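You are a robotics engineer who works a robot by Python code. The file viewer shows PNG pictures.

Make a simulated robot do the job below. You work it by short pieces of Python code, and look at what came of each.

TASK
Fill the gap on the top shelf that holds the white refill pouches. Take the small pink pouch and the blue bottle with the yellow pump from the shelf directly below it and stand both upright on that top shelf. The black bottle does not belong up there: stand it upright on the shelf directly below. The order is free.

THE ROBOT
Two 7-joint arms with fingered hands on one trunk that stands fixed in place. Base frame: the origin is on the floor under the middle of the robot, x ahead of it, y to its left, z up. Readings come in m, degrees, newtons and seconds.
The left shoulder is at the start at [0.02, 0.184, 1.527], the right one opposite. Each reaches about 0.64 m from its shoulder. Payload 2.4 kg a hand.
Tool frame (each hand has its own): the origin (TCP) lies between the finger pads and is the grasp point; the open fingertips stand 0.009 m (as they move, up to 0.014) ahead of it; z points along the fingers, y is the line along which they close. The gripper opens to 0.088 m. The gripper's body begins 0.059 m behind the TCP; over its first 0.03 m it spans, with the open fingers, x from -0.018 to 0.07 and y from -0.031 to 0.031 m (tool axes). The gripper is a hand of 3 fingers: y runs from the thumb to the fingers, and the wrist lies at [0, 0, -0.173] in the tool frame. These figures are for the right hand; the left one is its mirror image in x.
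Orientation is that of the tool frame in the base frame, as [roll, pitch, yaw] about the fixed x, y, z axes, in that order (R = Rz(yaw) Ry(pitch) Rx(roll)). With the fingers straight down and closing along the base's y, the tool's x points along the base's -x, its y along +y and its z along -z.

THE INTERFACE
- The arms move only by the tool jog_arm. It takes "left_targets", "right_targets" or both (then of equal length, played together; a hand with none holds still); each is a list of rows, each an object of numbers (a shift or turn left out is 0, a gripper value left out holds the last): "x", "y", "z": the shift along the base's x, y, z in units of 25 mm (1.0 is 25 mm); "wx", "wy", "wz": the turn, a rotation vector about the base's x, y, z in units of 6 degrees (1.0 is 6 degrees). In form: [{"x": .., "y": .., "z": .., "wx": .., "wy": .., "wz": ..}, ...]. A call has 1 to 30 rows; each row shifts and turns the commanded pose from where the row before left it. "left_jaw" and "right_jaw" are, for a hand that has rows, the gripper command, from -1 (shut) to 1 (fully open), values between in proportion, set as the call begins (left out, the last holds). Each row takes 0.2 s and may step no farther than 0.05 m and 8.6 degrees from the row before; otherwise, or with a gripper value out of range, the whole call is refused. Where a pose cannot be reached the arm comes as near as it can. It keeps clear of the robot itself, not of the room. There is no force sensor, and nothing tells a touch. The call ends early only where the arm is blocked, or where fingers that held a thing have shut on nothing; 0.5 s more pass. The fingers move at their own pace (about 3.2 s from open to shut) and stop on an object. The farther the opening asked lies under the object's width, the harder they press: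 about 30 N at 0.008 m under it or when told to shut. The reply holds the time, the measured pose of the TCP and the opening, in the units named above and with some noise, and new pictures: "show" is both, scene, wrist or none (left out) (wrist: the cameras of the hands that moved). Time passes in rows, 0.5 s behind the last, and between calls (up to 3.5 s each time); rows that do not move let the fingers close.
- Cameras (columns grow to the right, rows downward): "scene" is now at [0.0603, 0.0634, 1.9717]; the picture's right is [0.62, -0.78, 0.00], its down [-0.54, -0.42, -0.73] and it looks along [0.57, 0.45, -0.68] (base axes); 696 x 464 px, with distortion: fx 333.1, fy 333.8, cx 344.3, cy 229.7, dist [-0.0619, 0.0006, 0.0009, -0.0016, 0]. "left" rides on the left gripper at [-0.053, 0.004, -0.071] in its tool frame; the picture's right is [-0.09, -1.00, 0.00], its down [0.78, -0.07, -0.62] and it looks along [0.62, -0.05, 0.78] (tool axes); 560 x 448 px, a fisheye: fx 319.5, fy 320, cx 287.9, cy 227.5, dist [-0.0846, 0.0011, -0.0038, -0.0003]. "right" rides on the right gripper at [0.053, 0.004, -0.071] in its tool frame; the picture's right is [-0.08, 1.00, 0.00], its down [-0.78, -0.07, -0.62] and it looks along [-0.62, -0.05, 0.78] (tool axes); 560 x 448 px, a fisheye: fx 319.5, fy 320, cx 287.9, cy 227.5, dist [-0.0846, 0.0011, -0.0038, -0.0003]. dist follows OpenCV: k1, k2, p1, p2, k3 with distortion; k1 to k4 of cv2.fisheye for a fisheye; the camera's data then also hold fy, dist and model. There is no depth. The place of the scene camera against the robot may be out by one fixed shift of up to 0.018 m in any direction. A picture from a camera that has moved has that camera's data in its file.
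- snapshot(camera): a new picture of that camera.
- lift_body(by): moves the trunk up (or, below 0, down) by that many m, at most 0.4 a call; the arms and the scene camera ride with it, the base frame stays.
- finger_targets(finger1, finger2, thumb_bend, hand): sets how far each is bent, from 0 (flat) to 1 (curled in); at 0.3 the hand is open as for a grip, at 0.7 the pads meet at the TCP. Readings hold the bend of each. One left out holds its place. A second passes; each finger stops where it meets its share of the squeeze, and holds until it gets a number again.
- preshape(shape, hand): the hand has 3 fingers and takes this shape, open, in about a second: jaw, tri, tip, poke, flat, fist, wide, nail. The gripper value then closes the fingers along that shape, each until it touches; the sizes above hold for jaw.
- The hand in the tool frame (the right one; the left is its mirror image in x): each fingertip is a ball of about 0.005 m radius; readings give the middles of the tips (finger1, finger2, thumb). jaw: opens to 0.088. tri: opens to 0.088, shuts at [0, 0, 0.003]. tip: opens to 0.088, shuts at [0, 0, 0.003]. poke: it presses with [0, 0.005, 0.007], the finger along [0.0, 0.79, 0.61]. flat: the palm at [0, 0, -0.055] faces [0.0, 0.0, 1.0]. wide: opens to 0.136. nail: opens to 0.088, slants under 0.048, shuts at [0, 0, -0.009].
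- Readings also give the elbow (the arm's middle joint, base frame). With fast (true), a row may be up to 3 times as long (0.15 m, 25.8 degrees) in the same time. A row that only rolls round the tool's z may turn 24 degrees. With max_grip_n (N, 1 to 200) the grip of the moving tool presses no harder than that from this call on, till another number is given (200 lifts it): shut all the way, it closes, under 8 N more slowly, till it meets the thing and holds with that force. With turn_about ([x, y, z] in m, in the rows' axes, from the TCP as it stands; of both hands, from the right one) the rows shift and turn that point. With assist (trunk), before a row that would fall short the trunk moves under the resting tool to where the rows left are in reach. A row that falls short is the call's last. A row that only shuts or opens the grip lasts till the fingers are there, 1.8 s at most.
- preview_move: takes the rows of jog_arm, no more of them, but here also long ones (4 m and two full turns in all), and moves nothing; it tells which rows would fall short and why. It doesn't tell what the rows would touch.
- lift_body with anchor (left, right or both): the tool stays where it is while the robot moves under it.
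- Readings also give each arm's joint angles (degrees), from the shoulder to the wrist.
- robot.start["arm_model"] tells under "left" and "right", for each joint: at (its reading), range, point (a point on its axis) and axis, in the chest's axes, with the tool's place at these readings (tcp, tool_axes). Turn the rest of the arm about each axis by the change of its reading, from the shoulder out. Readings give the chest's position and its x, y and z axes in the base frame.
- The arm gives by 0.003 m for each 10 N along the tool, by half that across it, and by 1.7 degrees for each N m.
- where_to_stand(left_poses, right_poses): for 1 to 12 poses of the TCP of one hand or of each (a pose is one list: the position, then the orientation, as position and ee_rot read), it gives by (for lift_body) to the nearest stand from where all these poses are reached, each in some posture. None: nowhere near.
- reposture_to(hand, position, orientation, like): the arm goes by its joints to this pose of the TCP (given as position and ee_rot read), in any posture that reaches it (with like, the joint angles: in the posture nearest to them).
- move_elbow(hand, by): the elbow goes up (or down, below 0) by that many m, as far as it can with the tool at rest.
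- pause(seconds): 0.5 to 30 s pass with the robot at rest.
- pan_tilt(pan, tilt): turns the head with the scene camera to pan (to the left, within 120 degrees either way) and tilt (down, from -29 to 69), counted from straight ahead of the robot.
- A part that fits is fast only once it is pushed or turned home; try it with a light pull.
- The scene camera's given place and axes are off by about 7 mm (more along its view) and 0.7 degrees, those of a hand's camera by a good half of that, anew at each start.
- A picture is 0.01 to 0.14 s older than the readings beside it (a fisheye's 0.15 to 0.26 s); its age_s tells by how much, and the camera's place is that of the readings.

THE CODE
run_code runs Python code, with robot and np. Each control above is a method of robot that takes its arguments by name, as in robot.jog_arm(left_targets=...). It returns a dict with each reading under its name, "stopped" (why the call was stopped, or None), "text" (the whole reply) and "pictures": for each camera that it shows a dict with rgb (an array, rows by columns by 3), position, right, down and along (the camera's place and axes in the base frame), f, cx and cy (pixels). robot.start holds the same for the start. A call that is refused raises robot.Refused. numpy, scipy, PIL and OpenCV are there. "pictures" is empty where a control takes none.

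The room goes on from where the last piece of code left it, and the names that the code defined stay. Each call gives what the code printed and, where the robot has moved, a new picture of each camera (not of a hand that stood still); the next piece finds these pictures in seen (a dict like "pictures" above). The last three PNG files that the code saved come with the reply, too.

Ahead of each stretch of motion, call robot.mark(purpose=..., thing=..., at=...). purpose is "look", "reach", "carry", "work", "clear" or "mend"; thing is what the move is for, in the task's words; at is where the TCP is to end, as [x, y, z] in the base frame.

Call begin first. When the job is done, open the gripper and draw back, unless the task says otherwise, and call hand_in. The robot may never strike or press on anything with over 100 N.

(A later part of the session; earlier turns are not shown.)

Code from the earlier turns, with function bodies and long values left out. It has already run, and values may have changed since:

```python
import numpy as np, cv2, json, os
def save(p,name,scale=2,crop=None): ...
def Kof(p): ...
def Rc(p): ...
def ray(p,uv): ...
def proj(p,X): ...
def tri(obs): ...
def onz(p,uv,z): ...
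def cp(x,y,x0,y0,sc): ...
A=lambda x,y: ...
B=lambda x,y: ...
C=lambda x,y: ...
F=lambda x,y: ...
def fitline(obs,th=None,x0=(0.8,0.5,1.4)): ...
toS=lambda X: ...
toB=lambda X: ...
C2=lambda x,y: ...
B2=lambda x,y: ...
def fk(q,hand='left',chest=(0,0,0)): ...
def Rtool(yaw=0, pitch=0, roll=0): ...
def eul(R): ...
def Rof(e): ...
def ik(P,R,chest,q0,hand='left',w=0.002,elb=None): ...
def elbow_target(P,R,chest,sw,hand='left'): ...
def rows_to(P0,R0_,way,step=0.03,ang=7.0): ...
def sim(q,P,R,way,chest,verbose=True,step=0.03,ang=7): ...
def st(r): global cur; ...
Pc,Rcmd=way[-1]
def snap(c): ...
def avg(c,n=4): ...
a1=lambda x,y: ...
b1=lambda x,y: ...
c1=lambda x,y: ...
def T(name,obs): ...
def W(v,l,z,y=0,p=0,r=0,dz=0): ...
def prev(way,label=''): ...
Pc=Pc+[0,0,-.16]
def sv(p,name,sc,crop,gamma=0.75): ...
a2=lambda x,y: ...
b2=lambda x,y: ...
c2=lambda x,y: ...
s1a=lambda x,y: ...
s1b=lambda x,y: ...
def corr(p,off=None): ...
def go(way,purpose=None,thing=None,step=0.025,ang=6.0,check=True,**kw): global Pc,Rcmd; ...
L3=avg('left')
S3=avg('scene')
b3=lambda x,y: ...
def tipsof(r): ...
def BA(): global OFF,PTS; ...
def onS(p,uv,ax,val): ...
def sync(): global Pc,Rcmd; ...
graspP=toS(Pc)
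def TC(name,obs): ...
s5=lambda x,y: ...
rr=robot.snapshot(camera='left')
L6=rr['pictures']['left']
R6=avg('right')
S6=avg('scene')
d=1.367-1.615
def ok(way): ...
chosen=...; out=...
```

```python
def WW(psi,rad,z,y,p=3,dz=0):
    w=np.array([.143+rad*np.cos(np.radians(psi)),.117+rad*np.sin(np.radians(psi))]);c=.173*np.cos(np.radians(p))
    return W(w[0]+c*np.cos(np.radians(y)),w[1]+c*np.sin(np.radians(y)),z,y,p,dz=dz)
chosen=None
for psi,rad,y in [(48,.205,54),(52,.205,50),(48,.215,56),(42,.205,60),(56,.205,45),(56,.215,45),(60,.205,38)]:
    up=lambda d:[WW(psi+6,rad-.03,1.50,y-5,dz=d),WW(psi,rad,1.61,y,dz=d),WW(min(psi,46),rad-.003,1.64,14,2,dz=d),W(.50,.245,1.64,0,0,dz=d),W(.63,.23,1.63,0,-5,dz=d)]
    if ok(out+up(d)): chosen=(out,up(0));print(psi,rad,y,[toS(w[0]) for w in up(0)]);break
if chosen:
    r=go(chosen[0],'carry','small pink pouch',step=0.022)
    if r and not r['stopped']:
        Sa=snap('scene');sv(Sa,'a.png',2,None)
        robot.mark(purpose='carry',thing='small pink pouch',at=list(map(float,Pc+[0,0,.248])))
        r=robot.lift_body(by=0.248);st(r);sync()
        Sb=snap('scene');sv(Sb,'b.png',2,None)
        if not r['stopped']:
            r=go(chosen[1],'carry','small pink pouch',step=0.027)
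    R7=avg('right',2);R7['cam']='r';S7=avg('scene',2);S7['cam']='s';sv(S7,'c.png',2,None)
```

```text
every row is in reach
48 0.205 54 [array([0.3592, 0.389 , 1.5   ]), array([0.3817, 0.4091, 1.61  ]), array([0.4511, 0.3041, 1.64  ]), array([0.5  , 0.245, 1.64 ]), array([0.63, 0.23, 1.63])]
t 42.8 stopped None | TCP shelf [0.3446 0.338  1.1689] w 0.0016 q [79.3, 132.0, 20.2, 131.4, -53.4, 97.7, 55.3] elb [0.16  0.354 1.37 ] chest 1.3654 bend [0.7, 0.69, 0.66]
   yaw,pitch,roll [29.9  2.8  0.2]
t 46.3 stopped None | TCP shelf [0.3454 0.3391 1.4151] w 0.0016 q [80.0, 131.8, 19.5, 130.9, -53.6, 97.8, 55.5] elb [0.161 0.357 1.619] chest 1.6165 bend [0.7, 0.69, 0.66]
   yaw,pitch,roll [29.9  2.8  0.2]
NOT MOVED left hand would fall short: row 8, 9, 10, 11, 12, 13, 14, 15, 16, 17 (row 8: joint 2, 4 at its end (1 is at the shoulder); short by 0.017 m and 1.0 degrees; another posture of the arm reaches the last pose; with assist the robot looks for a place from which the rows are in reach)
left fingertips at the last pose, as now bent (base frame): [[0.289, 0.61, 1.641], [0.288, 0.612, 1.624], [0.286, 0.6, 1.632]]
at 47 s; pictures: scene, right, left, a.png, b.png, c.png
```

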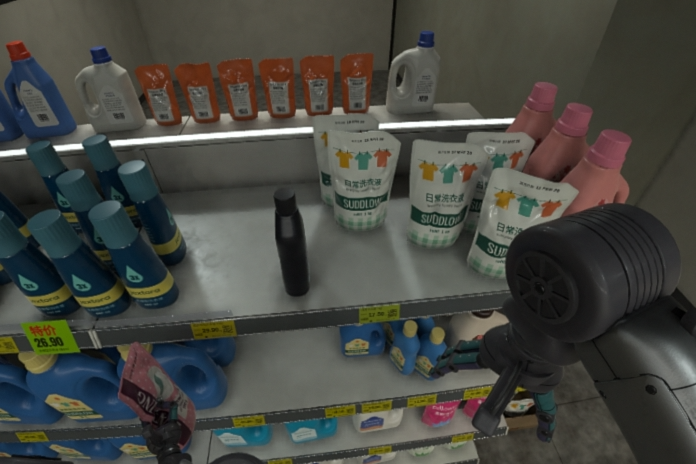

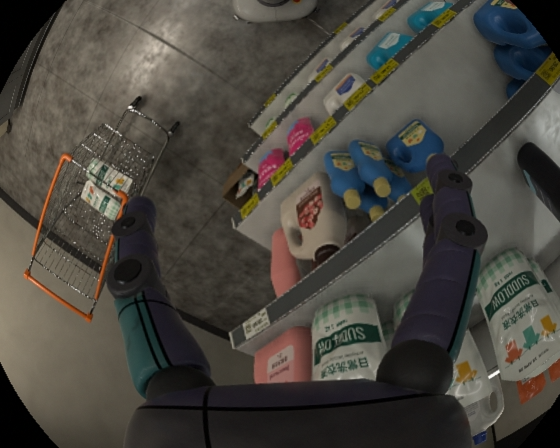

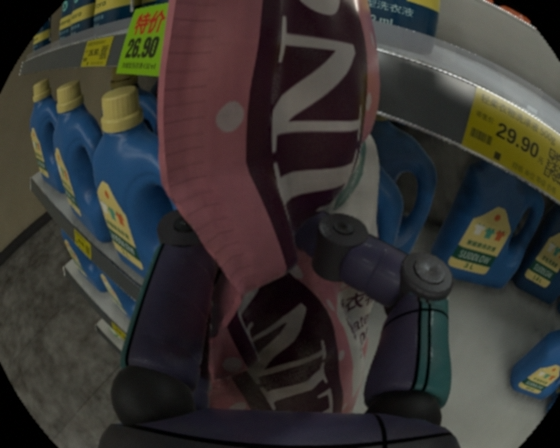

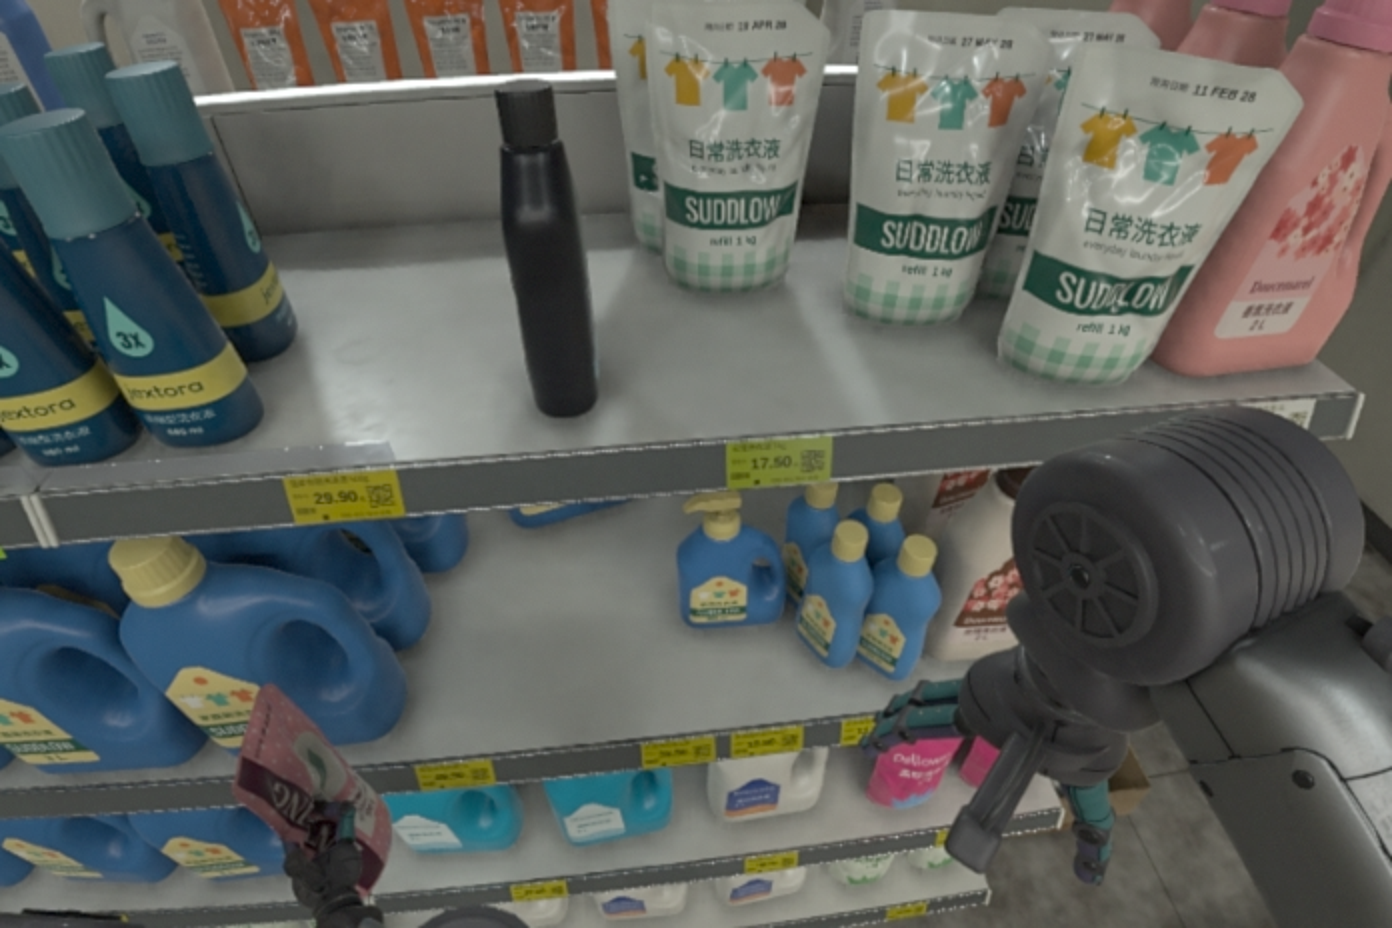

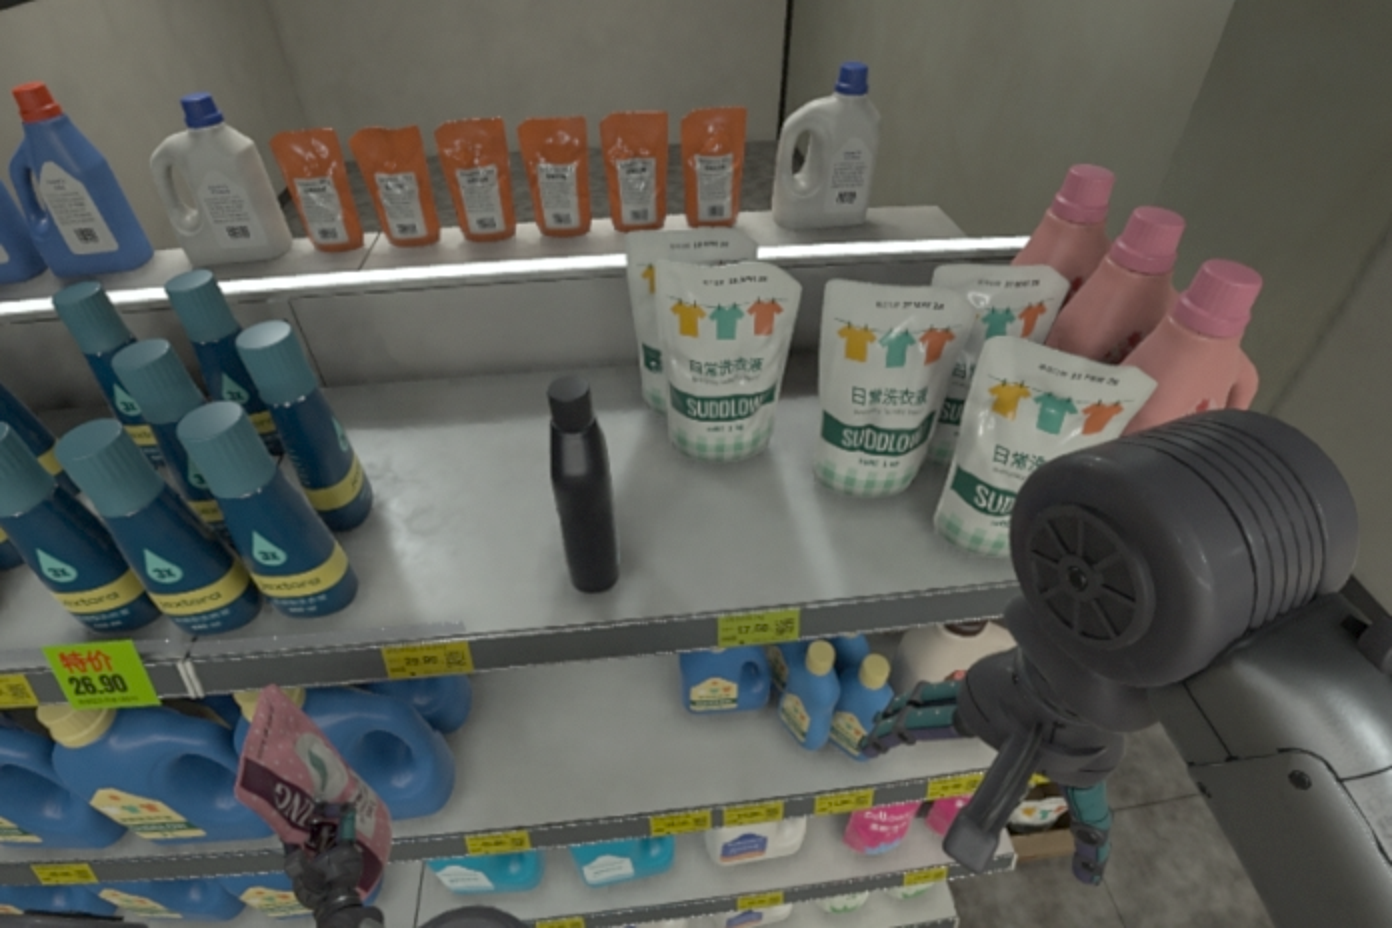

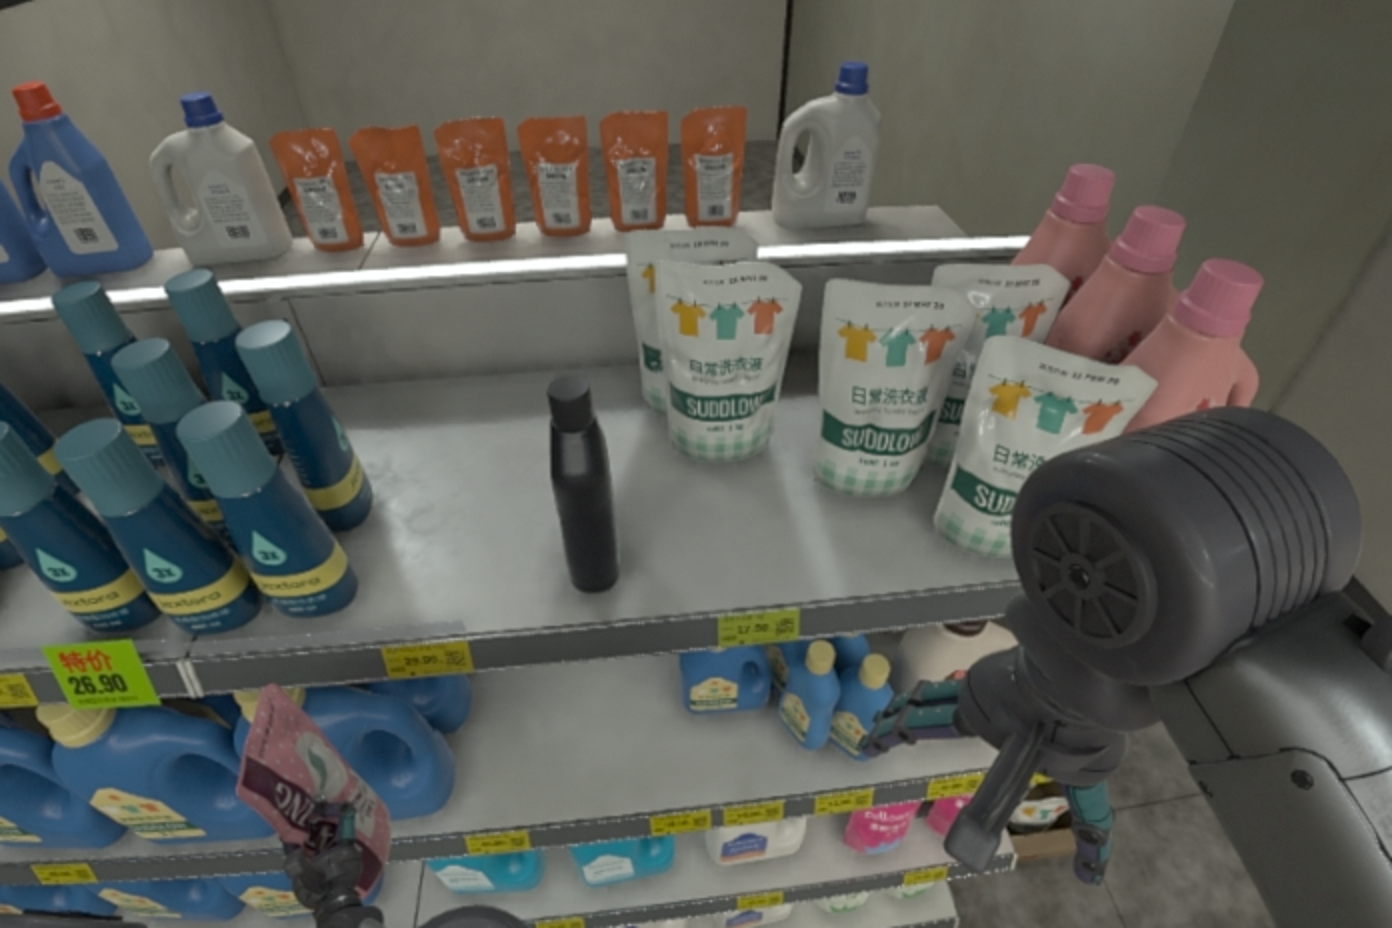

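```python
sync()
def ok2(way,step=0.027):
    t=robot.preview_move(left_targets=rows_to(Pc,Rcmd,way,step=step,ang=6))['text'];print(t.split('\n')[0][:160]);return 'every row is in reach' in t
chosen=None
for psi,rad,y in [(40,.21,56),(36,.21,62),(32,.205,66),(46,.24,58),(50,.25,54)]:
    way=[WW(psi+8,rad-.03,1.50,y-8),WW(psi,rad,1.61,y),WW(min(psi,38),min(rad,.22),1.64,14,2),W(.53,.24,1.64,0,0),W(.63,.23,1.63,0,-5)]
    if ok2(way): chosen=way;print(psi,rad,y,[toS(w[0]) for w in way]);break
if chosen:
    r=go(chosen,'carry','small pink pouch',step=0.027,check=False)
    R7=avg('right',2);R7['cam']='r';S7=avg('scene',2);S7['cam']='s';sv(S7,'c.png',5,(120,120,360,340));sv(R7,'b.png',2,None)
```

```text
left hand would fall short: row 8, 9, 10, 11, 12, 13, 14, 16 (row 8: joint 2, 4 at its end (1 is at the shoulder); short by 0.016 m and 1.0 degrees; another pos
every row is in reach
36 0.21 62 [array([0.374 , 0.3818, 1.5   ]), array([0.394, 0.393, 1.61 ]), array([0.4807, 0.2823, 1.64  ]), array([0.53, 0.24, 1.64]), array([0.63, 0.23, 1.63])]
t 57.1 stopped None | TCP shelf [0.6299 0.2297 1.6301] w 0.0015 q [102.4, 112.6, 83.1, 101.4, -4.1, 33.3, -2.4] elb [0.256 0.327 1.597] chest 1.6144 bend [0.7, 0.7, 0.66]
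   yaw,pitch,roll [-0.1 -4.8 -0.3]
at 57 s; pictures: scene, left, c.png, b.png
```

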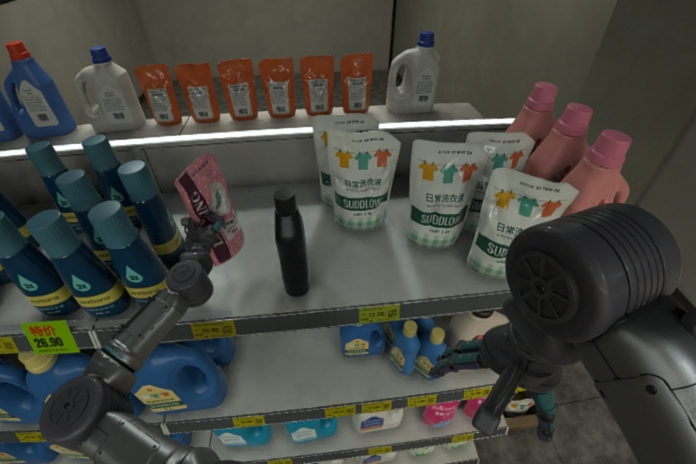

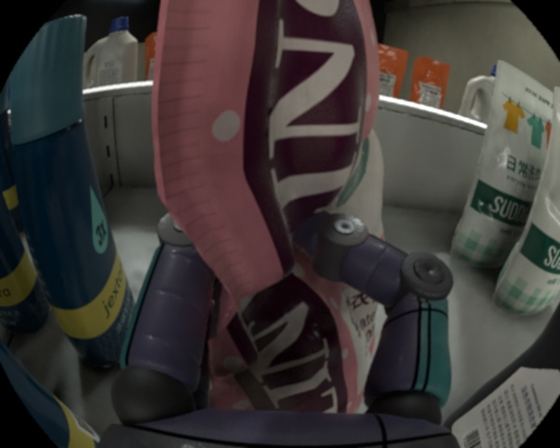

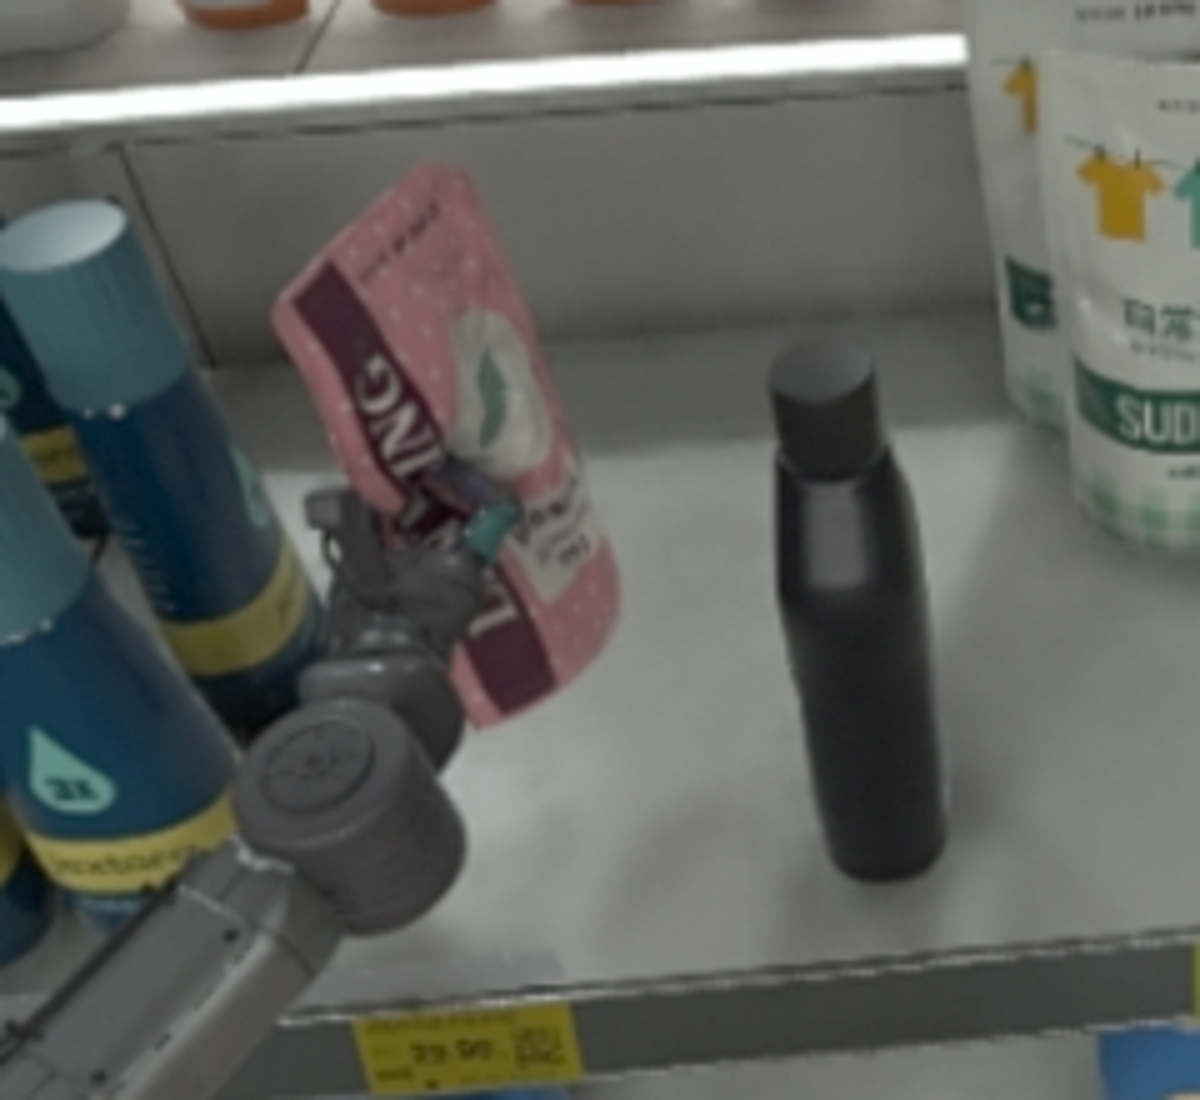

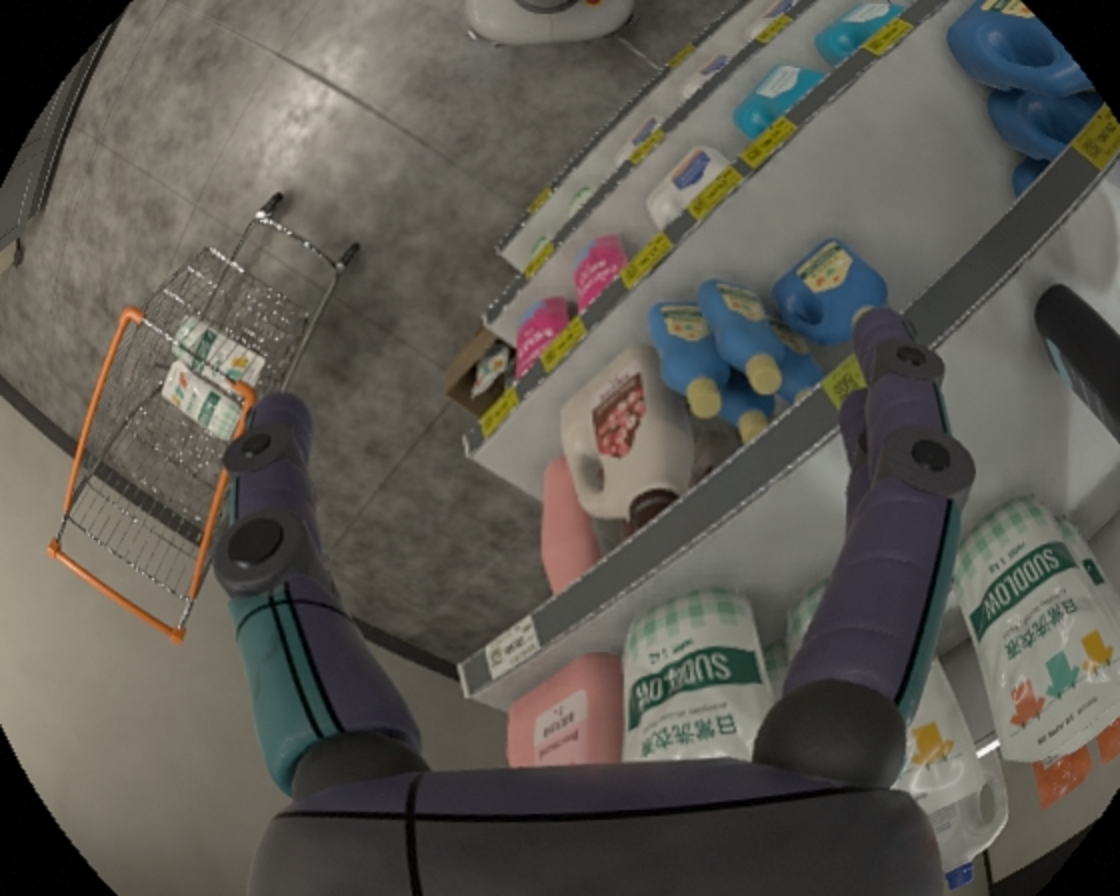

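```python
cur7=cur;s7=lambda x,y:cp(x,y,120,120,5)
Sb['cam']='s'
def inhand(p,P,R,Pn,Rn):
    q=corr(p);M=Rn@R.T
    q['position']=Pn+M@(q['position']-P)
    for k in('right','down','along'):q[k]=M@q[k]
    return q
Pn=np.array(cur['left_position']);Rn=Rof(cur['left_ee_rot'])
Sbh=inhand(Sb,toB([0.3454,0.3391,1.4151]),Rtool(29.9,2.8),Pn,Rn)
for n,a,b in [('near top',(237,795),(272,312)),('far top',(268,686),(430,163)),('band far',(245,760),(332,258)),('near bottom',(367,897),(478,730))]:
    X,e=tri([(Sbh,F(*a)),(corr(S7),s7(*b))]);print(n,toS(X-Pn),np.round(e,4))
for n,q in [('near bottom',(478,730)),('band bot far',(557,685)),('bot',(600,650)),('far bot',(620,605)),('far edge',(580,450))]:
    print(n,[onS(S7,s7(*q),1,l)-toS(Pn) for l in (.24,.23,.22,.21,.20)])
sv(Sb,'a.png',8,(100,330,220,464))
S8=avg('scene',2);S8['cam']='s';sv(S8,'b.png',8,(150,140,280,290))
```

```text
near top [-0.037   0.0205  0.0985] [0.0018 0.0018]
far top [ 0.0559 -0.0178  0.1017] [0.0039 0.0039]
band far [-0.0066  0.0088  0.0989] [0. 0.]
near bottom [-0.0584 -0.0037 -0.0984] [0.0024 0.0024]
near bottom [array([-0.0337,  0.0103, -0.1273]), array([-0.0553,  0.0003, -0.1036]), array([-0.0768, -0.0097, -0.0799]), array([-0.0984, -0.0197, -0.0563]), array([-0.1199, -0.0297, -0.0326])]
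band bot far [array([ 0.071 ,  0.0103, -0.2124]), array([ 0.0449,  0.0003, -0.1851]), array([ 0.0189, -0.0097, -0.1577]), array([-0.0071, -0.0197, -0.1304]), array([-0.0332, -0.0297, -0.1031])]
bot [array([ 0.151 ,  0.0103, -0.2699]), array([ 0.1216,  0.0003, -0.2401]), array([ 0.0921, -0.0097, -0.2103]), array([ 0.0626, -0.0197, -0.1805]), array([ 0.0332, -0.0297, -0.1507])]
far bot [array([ 0.2105,  0.0103, -0.2923]), array([ 0.1785,  0.0003, -0.2616]), array([ 0.1465, -0.0097, -0.2308]), array([ 0.1145, -0.0197, -0.2001]), array([ 0.0824, -0.0297, -0.1693])]
far edge [array([ 0.2188,  0.0103, -0.1764]), array([ 0.1865,  0.0003, -0.1506]), array([ 0.1541, -0.0097, -0.1248]), array([ 0.1217, -0.0197, -0.099 ]), array([ 0.0894, -0.0297, -0.0732])]
at 61 s; pictures: a.png, b.png
```

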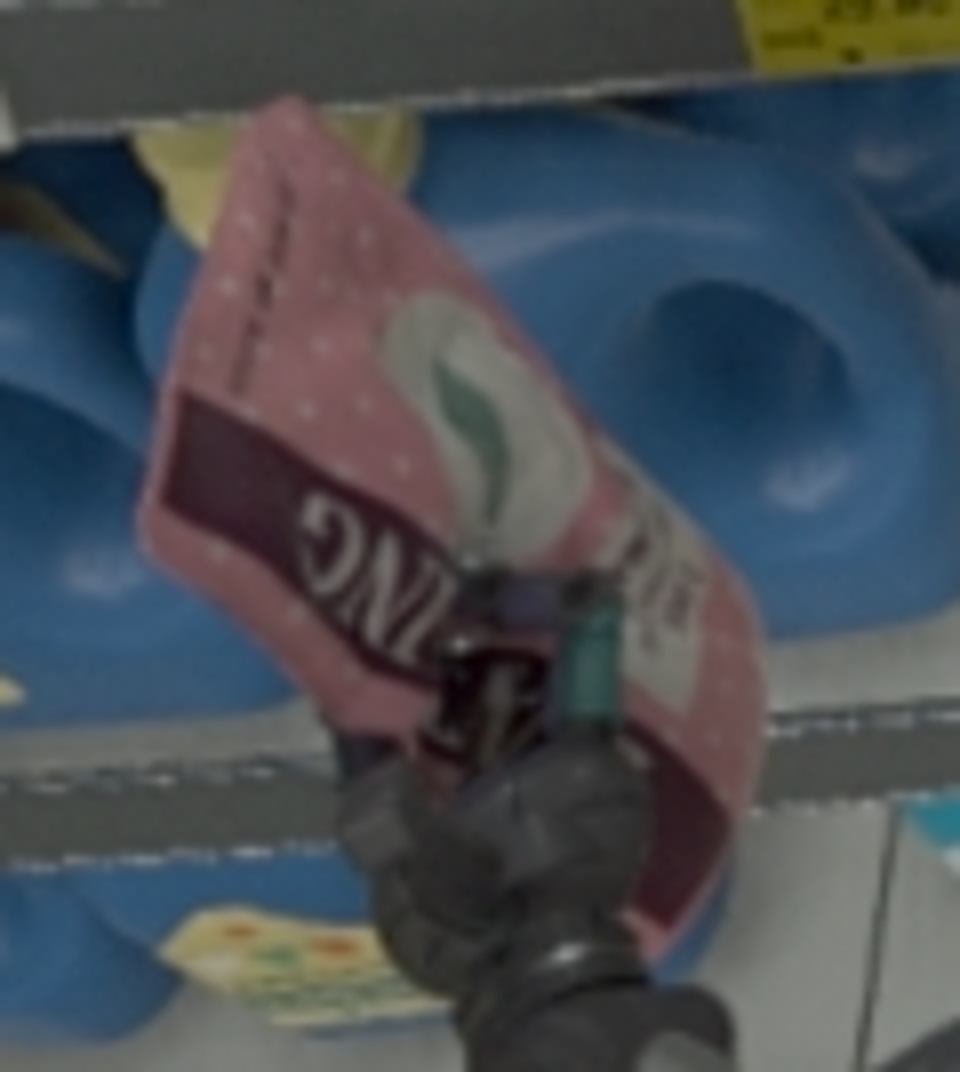

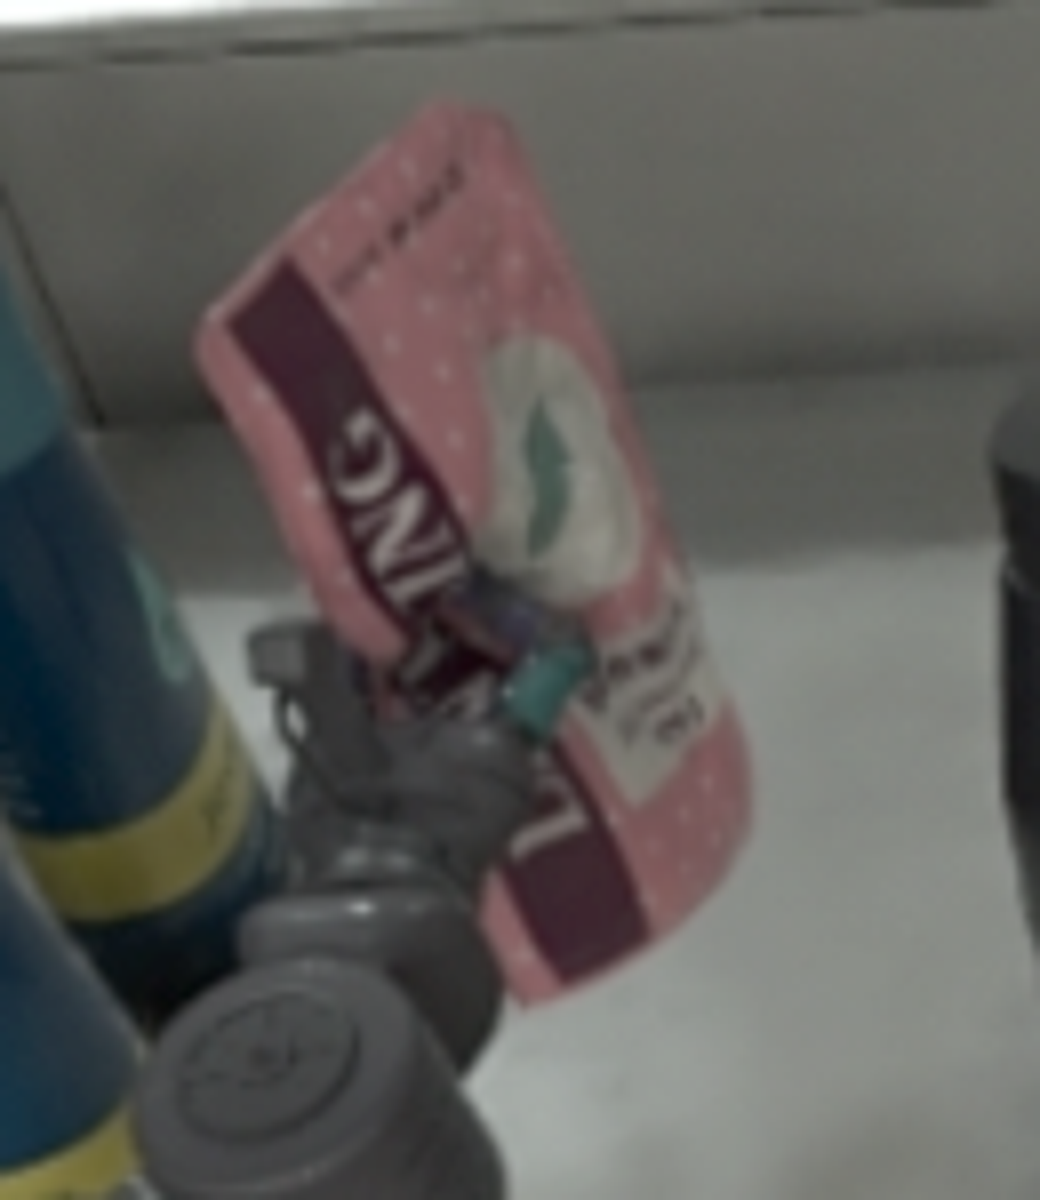

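```python
sync()
r=go([W(.638,.231,1.60,0,-7),W(.638,.231,1.572,0,-8),W(.625,.227,1.562,0,-8),W(.614,.224,1.556,0,-8)],'carry','small pink pouch',step=0.01)
S9=avg('scene',2);S9['cam']='s';sv(S9,'b.png',8,(150,170,280,320));L9=snap('left');L9['cam']='l';sv(L9,'a.png',2,None)
```

```text
t 67.1 stopped None | TCP shelf [0.6123 0.2246 1.5598] w 0.0015 q [115.9, 117.2, 57.6, 103.6, -35.3, 37.8, 21.1] elb [0.248 0.328 1.566] chest 1.6162 bend [0.7, 0.69, 0.66]
   yaw,pitch,roll [ 0.4 -8.4  0. ]
at 68 s; pictures: scene, left, b.png, a.png
```

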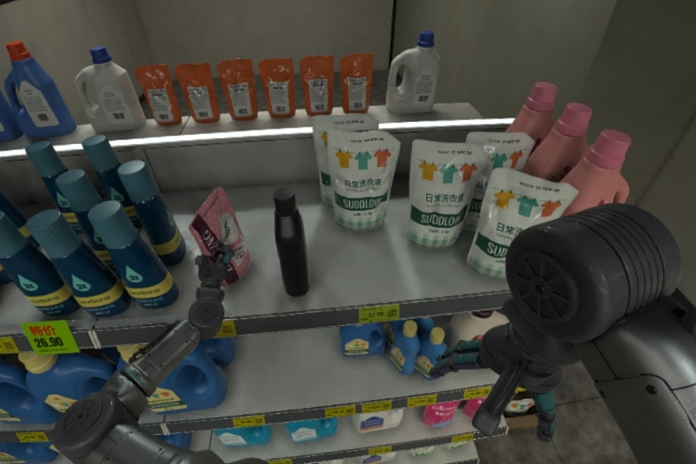

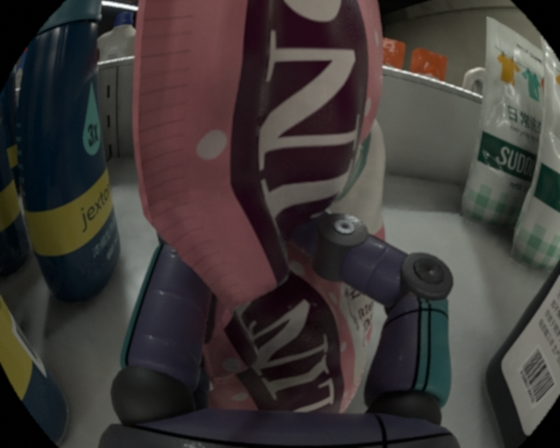

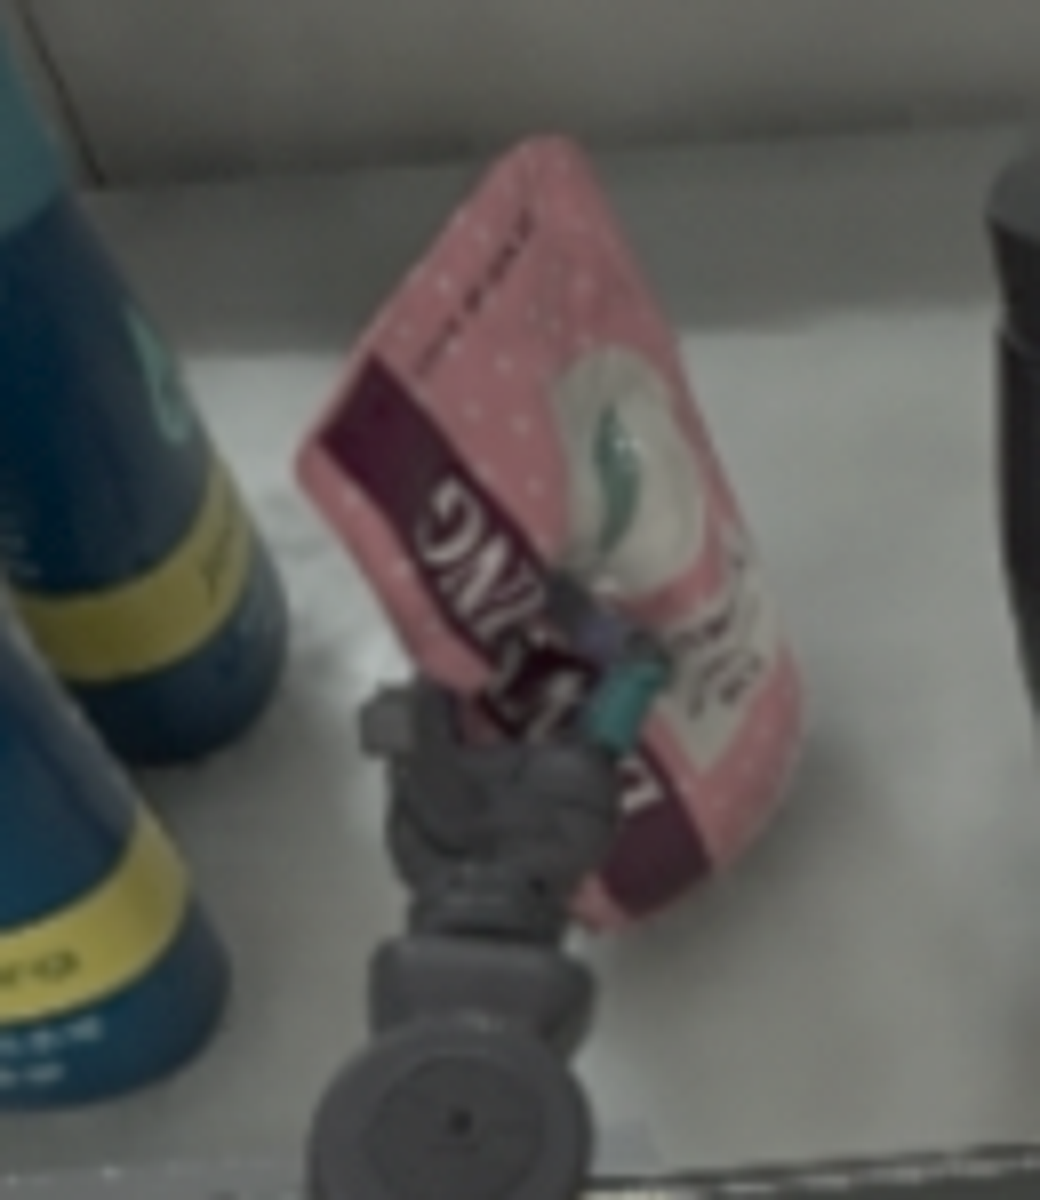

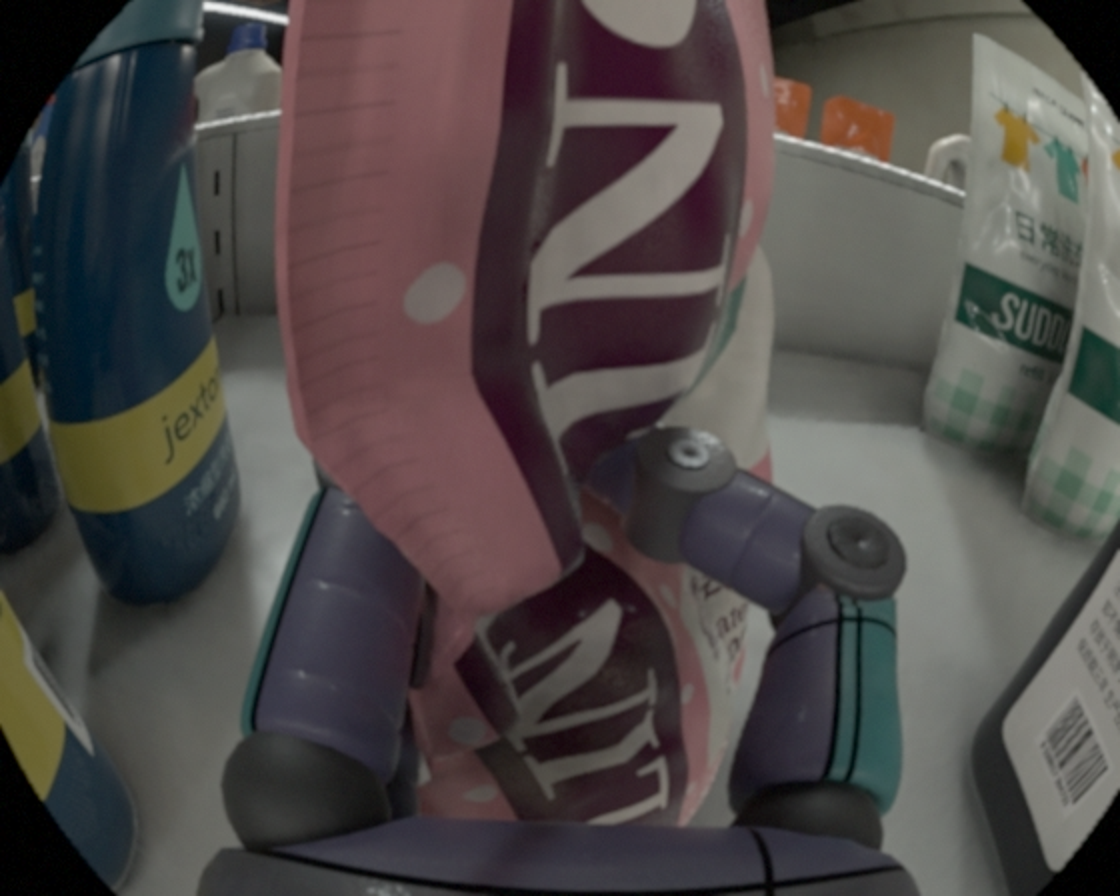

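```python
s9=lambda x,y:cp(x,y,150,170,8);Pn=toS(cur['left_position'])
for q in [(590,932),(635,920),(712,870),(770,815),(800,750)]: print(q,onS(S9,s9(*q),2,1.449)-Pn,onS(S9,s9(*q),2,1.46)-Pn)
print('orig',[onS(S3,a2(*q),2,1.024)-graspP for q in [(716,662),(735,645),(758,590)]],[onS(L3,F(*q),2,1.024)-graspP for q in [(572,607),(610,575),(650,520),(530,565),(500,510)]])
print((proj(corr(S9),tipsof(cur))-[150,170])*8)
```

```text
(590, 932) [-0.0317  0.0085 -0.1108] [-0.0405  0.0044 -0.0998]
(635, 920) [-0.0285 -0.0038 -0.1108] [-0.0374 -0.0077 -0.0998]
(712, 870) [-0.0123 -0.0236 -0.1108] [-0.0215 -0.0272 -0.0998]
(770, 815) [ 0.007  -0.0382 -0.1108] [-0.0025 -0.0415 -0.0998]
(800, 750) [ 0.0319 -0.0445 -0.1108] [ 0.0219 -0.0477 -0.0998]
orig [array([-0.0343, -0.0021, -0.1092]), array([-0.0241, -0.0138, -0.1092]), array([ 0.0124, -0.0284, -0.1092])] [array([-0.0349, -0.0023, -0.1092]), array([-0.022 , -0.0141, -0.1092]), array([ 0.0018, -0.0284, -0.1092]), array([-0.0203,  0.0115, -0.1092]), array([ 0.0014,  0.0232, -0.1092])]
[[517.0239 535.6056]
 [526.1157 578.2409]
 [537.9317 584.9034]]
at 68 s; pictures: none, as the robot has not moved
```

```python
sync()
robot.mark(purpose='clear',thing='small pink pouch',at=list(map(float,toB((.611,.220,1.559)))))
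rows=rows_to(Pc,Rcmd,[W(.611,.220,1.559,-3,-8)],step=0.001)+[{'x':0}]*9
r=robot.jog_arm(left_targets=rows,left_jaw=1);st(r)
S10=avg('scene',2);S10['cam']='s';sv(S10,'b.png',8,(150,170,280,320));L10=snap('left');L10['cam']='l';sv(L10,'a.png',2,None)
```

```text
t 70.5 stopped None | TCP shelf [0.6121 0.2198 1.557 ] w 0.0862 q [116.1, 117.9, 57.7, 103.2, -37.1, 33.5, 22.8] elb [0.243 0.328 1.562] chest 1.6162 bend [0.3, 0.3, 0.31]
   yaw,pitch,roll [-3.2 -7.7  0.1]
at 71 s; pictures: scene, left, b.png, a.png
```

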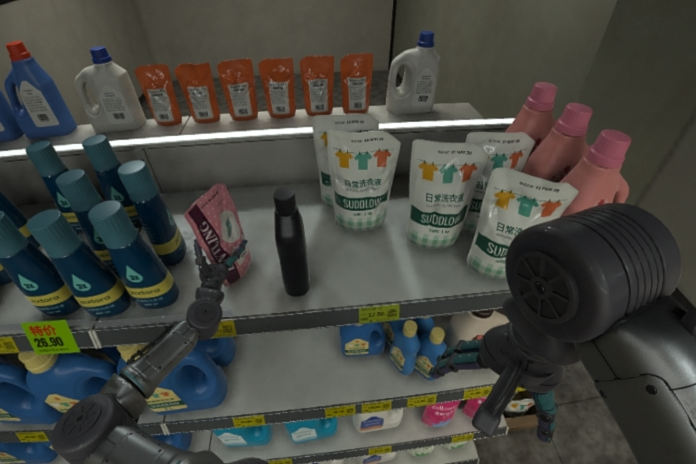

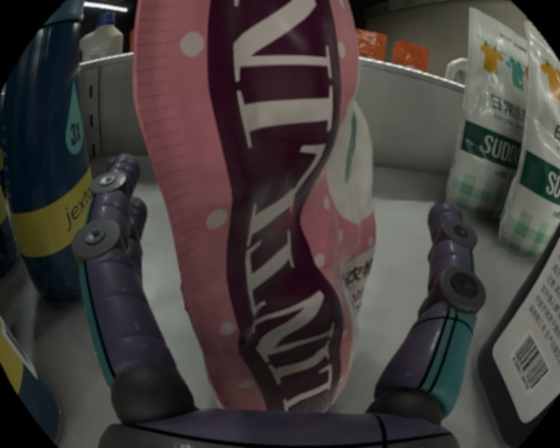

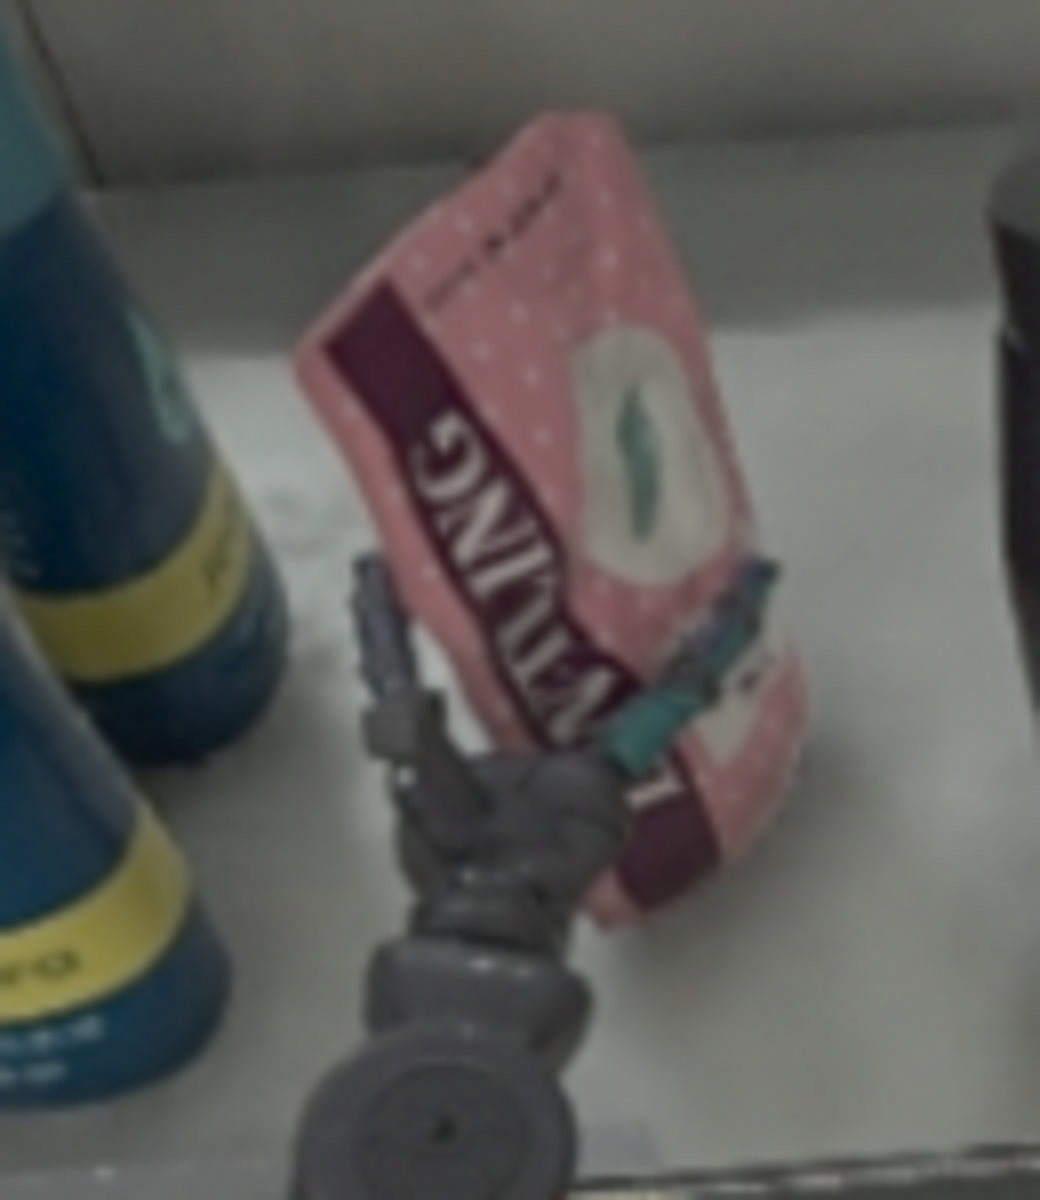

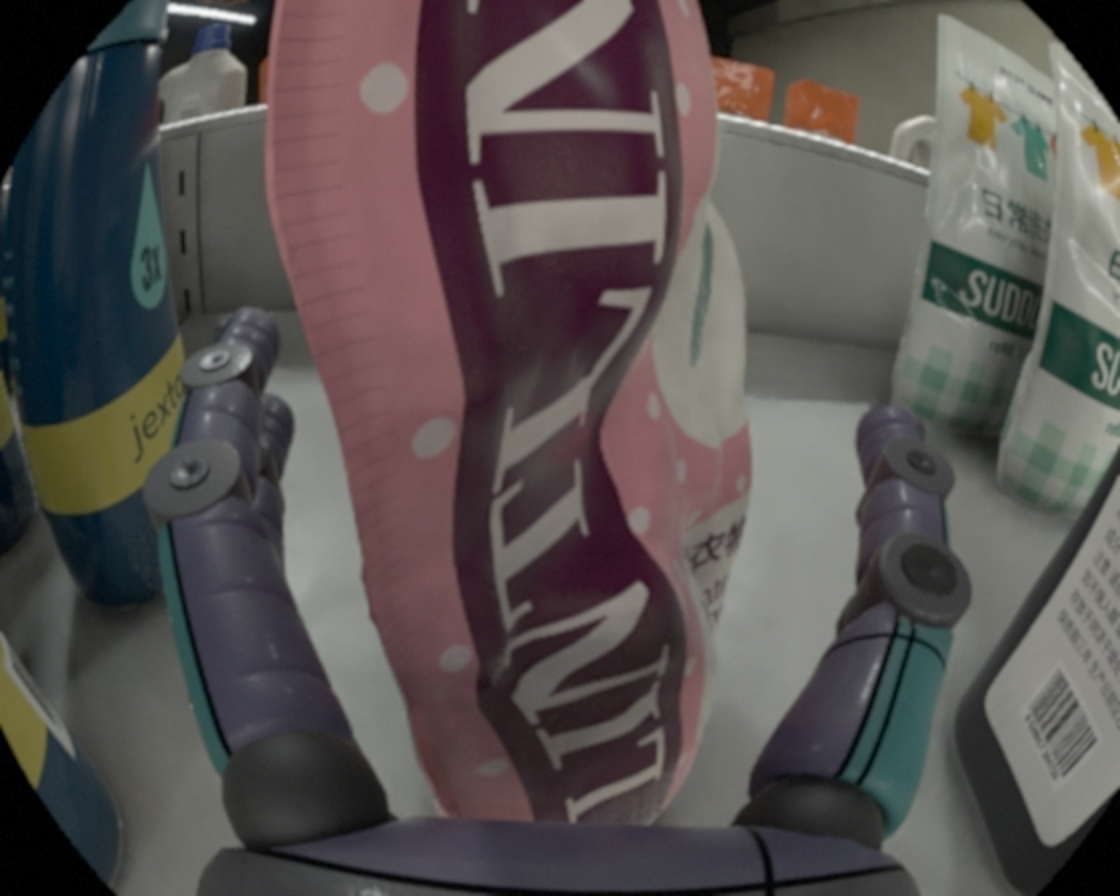

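```python
sync()
way1=[W(.53,.222,1.557,-5,-4)];way2=[W(.508,.17,1.555,-8,-2),W(.504,.11,1.555,-5,0),W(.505,.062,1.57,0,0)]
if ok2(way1+way2,0.02):
    r=go(way1,'clear','small pink pouch',step=0.02,check=False);sync()
    r=go(way2,'reach','black bottle',step=0.022)
    L11=avg('left',3);L11['cam']='l';S11=avg('scene',3);S11['cam']='s';R11=avg('right',3);R11['cam']='r';cur11=cur
    sv(L11,'a.png',2,None,.6);sv(S11,'b.png',6,(170,160,370,340),.6);sv(R11,'c.png',8,(460,100,560,230),.6)
```

```text
every row is in reach
t 72.4 stopped None | TCP shelf [0.5307 0.2221 1.5576] w 0.0862 q [103.5, 135.0, 67.3, 126.4, -29.8, 34.7, 14.3] elb [0.17  0.352 1.57 ] chest 1.6162 bend [0.3, 0.3, 0.31]
   yaw,pitch,roll [-4.8 -4.3  0.2]
t 75.2 stopped None | TCP shelf [0.5054 0.0606 1.5693] w 0.0862 q [106.6, 93.4, 60.0, 141.4, -10.5, 93.3, 7.8] elb [0.32  0.282 1.604] chest 1.6136 bend [0.3, 0.3, 0.31]
   yaw,pitch,roll [-0.   0.2 -0.2]
at 75 s; pictures: scene, left, a.png, b.png, c.png
```

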